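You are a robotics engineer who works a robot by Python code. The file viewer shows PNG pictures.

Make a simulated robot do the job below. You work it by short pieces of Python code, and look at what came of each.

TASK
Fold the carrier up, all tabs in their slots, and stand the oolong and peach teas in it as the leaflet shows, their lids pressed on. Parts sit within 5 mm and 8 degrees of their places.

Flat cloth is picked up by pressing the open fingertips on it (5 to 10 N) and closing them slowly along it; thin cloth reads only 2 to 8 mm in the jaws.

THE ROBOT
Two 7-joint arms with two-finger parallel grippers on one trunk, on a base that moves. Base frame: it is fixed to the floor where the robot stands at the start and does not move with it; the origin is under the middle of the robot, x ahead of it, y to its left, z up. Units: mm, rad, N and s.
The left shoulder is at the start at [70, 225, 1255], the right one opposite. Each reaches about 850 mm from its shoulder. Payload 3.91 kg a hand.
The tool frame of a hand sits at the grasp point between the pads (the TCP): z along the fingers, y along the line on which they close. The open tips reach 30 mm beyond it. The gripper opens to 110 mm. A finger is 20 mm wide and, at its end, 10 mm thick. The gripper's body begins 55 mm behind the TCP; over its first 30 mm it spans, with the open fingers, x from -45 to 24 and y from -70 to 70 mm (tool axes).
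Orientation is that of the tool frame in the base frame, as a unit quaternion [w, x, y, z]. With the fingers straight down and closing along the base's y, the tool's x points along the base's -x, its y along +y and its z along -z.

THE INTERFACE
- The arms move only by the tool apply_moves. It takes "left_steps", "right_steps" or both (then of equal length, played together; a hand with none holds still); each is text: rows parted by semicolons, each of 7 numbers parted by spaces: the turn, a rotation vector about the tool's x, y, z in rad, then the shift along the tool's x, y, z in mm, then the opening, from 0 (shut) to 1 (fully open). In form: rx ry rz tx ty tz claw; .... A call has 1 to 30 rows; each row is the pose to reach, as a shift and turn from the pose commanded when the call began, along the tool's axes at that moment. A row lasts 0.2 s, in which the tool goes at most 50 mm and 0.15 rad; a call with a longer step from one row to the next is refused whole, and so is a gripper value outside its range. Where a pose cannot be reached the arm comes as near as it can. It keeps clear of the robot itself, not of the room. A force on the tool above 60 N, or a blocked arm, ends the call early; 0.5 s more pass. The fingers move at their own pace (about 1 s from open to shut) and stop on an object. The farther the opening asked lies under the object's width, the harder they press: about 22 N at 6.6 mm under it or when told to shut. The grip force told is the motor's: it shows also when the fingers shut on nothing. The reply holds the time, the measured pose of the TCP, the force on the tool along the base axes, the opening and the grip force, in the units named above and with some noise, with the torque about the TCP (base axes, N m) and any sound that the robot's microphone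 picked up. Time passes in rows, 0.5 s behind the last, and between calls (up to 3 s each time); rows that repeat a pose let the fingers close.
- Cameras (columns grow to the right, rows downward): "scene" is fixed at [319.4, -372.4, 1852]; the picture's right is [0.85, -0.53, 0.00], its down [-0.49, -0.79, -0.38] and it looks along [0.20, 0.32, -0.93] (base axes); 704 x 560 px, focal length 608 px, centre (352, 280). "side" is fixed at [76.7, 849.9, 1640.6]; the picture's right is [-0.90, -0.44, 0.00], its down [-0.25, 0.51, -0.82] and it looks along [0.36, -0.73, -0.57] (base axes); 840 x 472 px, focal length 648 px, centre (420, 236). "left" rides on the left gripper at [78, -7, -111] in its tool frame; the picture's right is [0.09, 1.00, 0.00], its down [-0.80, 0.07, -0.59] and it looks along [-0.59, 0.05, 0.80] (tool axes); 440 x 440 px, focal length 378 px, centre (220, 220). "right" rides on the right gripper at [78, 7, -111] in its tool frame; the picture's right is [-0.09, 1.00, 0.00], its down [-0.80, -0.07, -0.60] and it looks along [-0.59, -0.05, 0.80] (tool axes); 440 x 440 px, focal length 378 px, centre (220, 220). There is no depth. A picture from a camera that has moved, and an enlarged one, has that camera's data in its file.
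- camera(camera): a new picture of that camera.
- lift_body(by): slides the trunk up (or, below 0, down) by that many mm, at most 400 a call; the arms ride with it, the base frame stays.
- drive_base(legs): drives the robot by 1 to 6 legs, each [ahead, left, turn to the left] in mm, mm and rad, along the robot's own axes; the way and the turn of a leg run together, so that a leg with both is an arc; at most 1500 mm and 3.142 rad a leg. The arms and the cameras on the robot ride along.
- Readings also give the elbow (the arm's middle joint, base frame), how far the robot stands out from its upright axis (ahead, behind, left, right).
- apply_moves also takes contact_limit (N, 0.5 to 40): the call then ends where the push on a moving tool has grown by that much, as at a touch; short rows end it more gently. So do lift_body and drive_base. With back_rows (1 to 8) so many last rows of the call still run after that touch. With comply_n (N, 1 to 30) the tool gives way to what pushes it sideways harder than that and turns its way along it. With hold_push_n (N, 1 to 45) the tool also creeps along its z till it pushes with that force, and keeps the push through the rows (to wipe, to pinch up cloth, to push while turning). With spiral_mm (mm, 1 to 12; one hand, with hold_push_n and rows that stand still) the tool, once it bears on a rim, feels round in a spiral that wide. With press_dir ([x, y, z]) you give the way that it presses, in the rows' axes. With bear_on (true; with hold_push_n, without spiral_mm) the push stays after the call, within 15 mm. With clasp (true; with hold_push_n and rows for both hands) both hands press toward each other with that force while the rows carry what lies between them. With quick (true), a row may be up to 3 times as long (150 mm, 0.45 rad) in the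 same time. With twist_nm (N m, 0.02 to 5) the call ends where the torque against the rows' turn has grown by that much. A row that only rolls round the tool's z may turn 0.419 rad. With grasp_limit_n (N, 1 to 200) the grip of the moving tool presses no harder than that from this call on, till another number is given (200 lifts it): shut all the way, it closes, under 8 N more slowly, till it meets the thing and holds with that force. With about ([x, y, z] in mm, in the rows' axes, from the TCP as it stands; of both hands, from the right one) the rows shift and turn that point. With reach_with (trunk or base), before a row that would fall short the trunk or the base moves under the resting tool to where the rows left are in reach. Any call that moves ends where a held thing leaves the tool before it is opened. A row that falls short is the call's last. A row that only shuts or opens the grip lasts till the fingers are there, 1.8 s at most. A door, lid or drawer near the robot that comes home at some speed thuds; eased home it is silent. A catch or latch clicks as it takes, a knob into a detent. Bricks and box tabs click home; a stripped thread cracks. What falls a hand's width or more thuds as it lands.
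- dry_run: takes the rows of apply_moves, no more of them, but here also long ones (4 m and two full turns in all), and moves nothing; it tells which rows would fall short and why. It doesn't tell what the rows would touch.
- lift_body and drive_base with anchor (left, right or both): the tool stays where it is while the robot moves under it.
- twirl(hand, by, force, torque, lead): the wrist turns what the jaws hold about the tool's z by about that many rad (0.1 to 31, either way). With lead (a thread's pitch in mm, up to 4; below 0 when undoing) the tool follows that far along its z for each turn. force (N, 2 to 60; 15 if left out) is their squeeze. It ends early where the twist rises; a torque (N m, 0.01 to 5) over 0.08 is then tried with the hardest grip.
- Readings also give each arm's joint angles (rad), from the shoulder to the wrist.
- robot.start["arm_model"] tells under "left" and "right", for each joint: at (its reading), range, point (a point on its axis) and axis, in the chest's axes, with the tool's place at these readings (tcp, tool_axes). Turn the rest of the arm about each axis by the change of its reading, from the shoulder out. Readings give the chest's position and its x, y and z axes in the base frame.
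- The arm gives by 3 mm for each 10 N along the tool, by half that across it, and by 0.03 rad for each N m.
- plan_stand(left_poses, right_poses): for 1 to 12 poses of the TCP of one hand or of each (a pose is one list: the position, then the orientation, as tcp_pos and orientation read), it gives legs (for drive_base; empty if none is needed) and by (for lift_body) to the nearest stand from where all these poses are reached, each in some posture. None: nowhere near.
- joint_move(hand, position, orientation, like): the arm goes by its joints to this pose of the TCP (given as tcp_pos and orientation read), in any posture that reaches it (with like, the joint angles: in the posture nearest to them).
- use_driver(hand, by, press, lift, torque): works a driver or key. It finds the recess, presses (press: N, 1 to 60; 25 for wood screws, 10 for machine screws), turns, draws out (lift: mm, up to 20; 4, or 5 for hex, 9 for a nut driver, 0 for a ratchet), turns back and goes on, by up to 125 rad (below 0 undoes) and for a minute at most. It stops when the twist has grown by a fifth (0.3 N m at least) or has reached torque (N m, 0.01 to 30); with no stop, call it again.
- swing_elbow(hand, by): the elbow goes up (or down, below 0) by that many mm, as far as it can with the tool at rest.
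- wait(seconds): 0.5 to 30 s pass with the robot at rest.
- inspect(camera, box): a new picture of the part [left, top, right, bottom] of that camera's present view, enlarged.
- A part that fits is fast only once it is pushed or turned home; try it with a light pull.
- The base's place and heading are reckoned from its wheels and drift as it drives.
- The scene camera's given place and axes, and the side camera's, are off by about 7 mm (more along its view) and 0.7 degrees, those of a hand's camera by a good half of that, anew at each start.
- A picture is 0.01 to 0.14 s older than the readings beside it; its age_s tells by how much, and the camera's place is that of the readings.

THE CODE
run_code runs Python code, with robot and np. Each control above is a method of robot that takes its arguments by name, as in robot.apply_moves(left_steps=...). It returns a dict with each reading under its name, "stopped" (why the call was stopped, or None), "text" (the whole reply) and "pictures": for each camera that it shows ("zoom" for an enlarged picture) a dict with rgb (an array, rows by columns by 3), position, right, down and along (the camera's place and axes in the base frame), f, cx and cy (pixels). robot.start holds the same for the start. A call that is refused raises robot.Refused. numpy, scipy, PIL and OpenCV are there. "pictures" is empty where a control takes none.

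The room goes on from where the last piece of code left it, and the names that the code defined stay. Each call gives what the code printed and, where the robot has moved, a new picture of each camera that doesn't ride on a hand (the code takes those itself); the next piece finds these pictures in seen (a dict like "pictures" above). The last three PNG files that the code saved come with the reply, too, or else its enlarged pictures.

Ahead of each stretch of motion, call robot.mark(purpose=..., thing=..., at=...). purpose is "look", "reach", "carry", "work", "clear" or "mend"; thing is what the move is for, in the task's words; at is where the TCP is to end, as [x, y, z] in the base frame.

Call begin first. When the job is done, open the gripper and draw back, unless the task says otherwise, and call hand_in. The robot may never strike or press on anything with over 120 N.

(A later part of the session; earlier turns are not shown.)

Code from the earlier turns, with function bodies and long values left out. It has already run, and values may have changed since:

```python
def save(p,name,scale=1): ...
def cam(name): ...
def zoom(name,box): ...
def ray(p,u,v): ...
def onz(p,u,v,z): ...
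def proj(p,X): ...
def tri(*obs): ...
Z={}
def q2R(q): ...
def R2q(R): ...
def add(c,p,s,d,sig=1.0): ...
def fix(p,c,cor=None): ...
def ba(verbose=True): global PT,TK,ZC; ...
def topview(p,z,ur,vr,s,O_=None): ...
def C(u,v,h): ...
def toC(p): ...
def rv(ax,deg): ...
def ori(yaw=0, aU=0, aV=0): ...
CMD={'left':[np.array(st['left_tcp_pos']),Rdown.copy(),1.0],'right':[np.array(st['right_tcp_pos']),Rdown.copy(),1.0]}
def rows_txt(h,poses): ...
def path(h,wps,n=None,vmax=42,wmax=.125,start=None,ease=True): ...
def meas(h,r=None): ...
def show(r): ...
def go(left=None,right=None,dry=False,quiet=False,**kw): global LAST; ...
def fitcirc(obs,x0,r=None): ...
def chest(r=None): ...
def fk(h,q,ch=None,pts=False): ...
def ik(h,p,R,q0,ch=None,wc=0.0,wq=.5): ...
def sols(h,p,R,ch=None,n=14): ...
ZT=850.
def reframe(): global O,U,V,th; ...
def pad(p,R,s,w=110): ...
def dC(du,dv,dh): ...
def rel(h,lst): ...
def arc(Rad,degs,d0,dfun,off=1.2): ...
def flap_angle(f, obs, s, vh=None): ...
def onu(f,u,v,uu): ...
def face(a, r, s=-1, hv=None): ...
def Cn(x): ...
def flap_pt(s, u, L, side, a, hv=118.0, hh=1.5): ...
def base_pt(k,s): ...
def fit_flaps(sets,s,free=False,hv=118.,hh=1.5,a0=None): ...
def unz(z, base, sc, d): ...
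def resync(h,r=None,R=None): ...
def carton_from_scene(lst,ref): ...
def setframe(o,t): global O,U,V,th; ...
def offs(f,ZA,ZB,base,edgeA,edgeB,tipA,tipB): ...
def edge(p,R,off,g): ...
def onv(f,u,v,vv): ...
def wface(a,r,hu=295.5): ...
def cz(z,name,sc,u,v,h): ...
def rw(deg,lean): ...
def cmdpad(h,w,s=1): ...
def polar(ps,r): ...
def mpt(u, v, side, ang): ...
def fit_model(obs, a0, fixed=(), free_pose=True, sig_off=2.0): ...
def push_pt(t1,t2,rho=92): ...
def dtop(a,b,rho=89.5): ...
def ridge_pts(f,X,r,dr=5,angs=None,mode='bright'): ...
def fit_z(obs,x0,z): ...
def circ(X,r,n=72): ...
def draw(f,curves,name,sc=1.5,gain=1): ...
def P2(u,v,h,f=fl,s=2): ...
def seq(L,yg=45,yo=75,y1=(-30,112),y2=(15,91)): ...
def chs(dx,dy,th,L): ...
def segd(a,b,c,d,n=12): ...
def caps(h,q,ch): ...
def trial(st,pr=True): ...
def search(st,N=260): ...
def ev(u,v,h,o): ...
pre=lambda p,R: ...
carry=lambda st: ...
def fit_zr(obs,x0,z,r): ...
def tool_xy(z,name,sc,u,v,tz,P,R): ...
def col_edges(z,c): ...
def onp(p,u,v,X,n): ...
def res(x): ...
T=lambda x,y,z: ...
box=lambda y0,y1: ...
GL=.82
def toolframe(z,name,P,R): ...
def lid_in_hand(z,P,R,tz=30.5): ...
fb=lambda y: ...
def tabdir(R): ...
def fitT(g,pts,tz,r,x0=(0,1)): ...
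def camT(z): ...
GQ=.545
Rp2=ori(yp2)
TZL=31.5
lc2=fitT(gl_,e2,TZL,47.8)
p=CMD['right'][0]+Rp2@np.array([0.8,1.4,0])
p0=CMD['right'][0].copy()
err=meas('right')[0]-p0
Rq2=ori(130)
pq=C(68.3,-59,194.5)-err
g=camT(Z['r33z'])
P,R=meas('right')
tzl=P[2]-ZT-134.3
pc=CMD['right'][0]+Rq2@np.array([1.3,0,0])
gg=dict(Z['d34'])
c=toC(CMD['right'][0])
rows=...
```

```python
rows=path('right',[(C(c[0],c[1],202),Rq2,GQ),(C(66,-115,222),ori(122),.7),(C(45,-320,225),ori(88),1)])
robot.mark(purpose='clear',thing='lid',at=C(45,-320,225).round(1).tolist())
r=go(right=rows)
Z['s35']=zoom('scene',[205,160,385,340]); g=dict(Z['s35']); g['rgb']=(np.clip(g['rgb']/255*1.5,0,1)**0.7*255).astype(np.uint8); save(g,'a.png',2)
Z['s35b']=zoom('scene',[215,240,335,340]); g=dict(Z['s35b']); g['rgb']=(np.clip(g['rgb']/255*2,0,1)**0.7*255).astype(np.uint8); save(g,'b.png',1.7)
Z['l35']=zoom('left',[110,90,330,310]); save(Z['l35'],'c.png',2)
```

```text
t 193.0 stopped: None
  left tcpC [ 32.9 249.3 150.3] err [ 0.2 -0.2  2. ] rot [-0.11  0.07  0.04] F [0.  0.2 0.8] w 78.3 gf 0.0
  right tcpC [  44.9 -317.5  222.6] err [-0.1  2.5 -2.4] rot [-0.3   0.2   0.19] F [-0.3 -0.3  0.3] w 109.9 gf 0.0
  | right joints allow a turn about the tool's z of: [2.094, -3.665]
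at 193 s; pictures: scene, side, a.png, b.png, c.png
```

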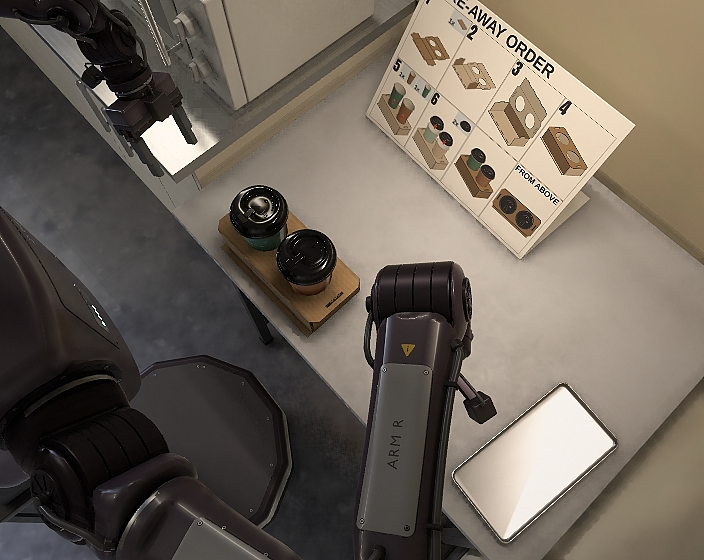

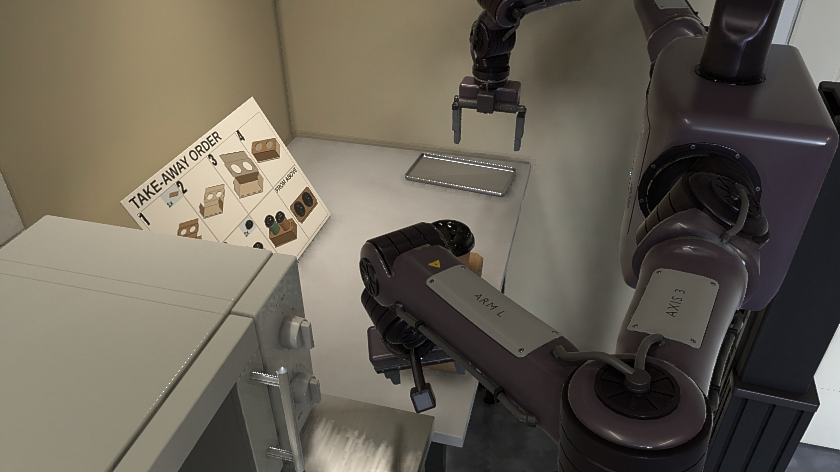

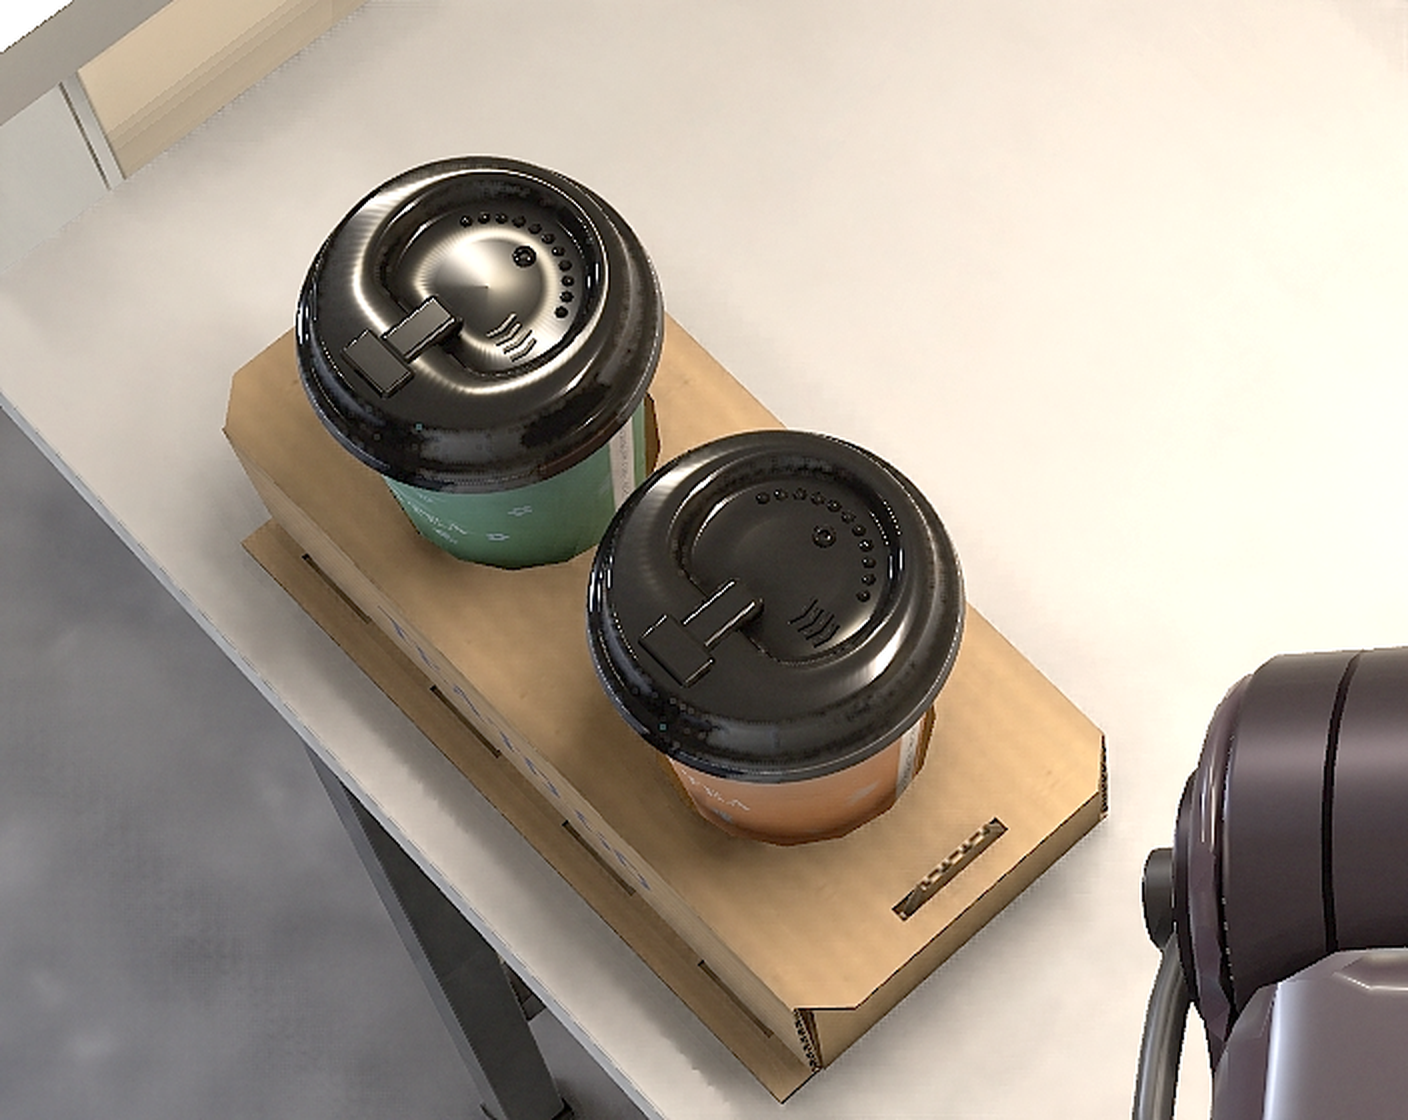

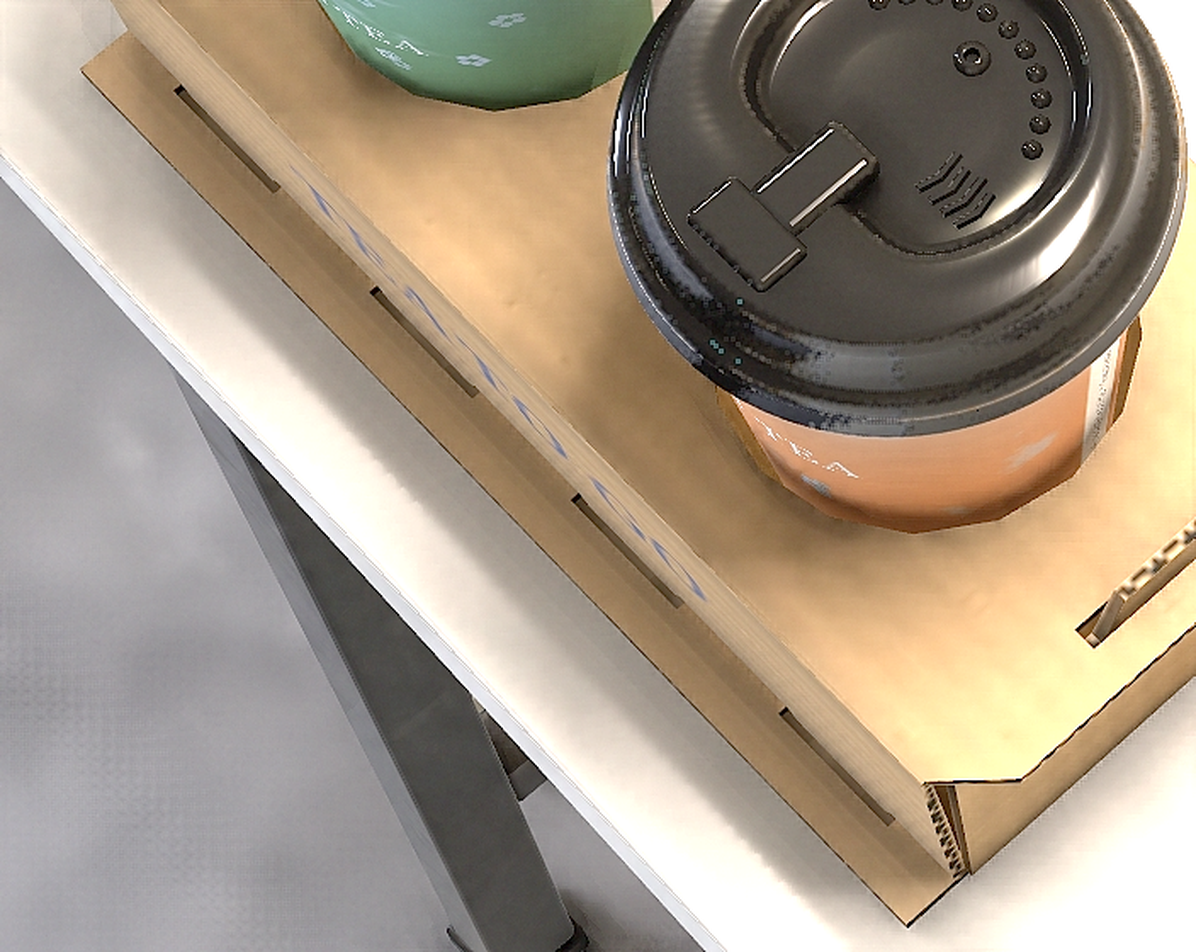

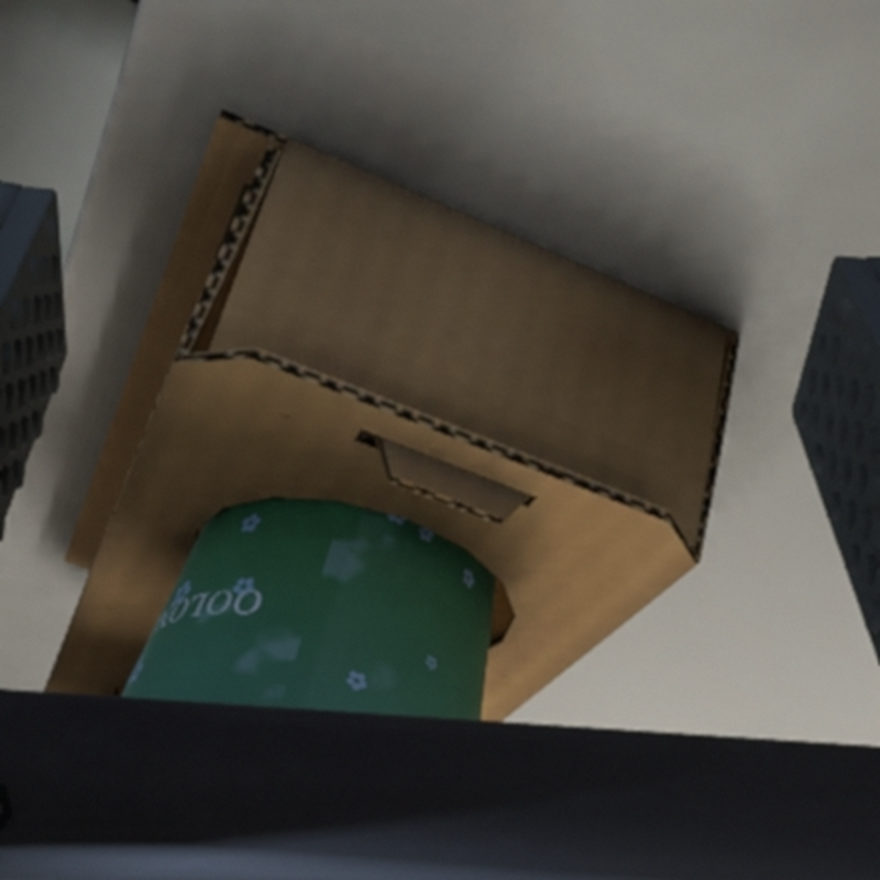

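```python
f=fix(Z['s35'],'scene')
A_,B_=cz(Z['s35'],'scene',2,241,545,2.7),cz(Z['s35'],'scene',2,781,1103,2.7); cy=np.degrees(np.arctan2(*(A_-B_)[1::-1]))-90; print('lip',A_,B_,'carrier yaw',cy.round(2))
hl,_=fit_zr([(f,2,[(420,538),(462,562),(515,570),(573,559),(655,472),(661,440),(652,400)])],C(66,55,0),ZT+63,38)
hr,_=fit_zr([(f,2,[(661,757),(688,803),(735,834),(790,845),(843,835),(893,806),(926,763),(936,712)])],C(66,-55,0),ZT+63,38)
for nm,d0,d1,ho,ed in [('oolong',(466,221),(562,312),hl,[(296,330),(320,412),(380,470),(470,493),(570,472),(640,405),(664,320)]),('peach',(762,498),(863,596),hr,[(586,610),(610,695),(670,755),(765,782),(865,760),(940,692),(965,600)])]:
    a,b=cz(Z['s35'],'scene',2,*d0,149.5),cz(Z['s35'],'scene',2,*d1,149.5); c_,e=fit_zr([(f,2,ed)],C(*ho),ZT+134.5,47.8)
    print(nm,'tab off front by',(np.degrees(np.arctan2(*(a-b)[1::-1]))-90-cy).round(1),'dot span',np.linalg.norm(a-b).round(2),'lid',c_,e,'hole',ho,'off',(c_-ho)[:2].round(1))
fs_=fix(cam('scene'),'scene')
print('tray',[toC(onz(fs_,p[0]/1.5,p[1]/1.5,ZT+10)).round(0) for p in [(677,713),(845,573)]])
```

```text
lip [ -1.44 115.82   2.7 ] [   1.76 -118.74    2.7 ] carrier yaw 0.78
oolong tab off front by 0.6 dot span 37.29 lid [ 64.56  54.37 134.5 ] 0.89 hole [65.75 55.25 63.  ] off [-1.2 -0.9]
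peach tab off front by -0.0 dot span 37.24 lid [ 68.05 -57.03 134.5 ] 0.45 hole [ 68.07 -56.28  63.  ] off [-0.  -0.8]
tray [array([  17., -441.,   10.]), array([ 257., -465.,   10.])]
at 193 s; pictures: none, as the robot has not moved
```

Request:
hand_in()

```text
Handed in.
```

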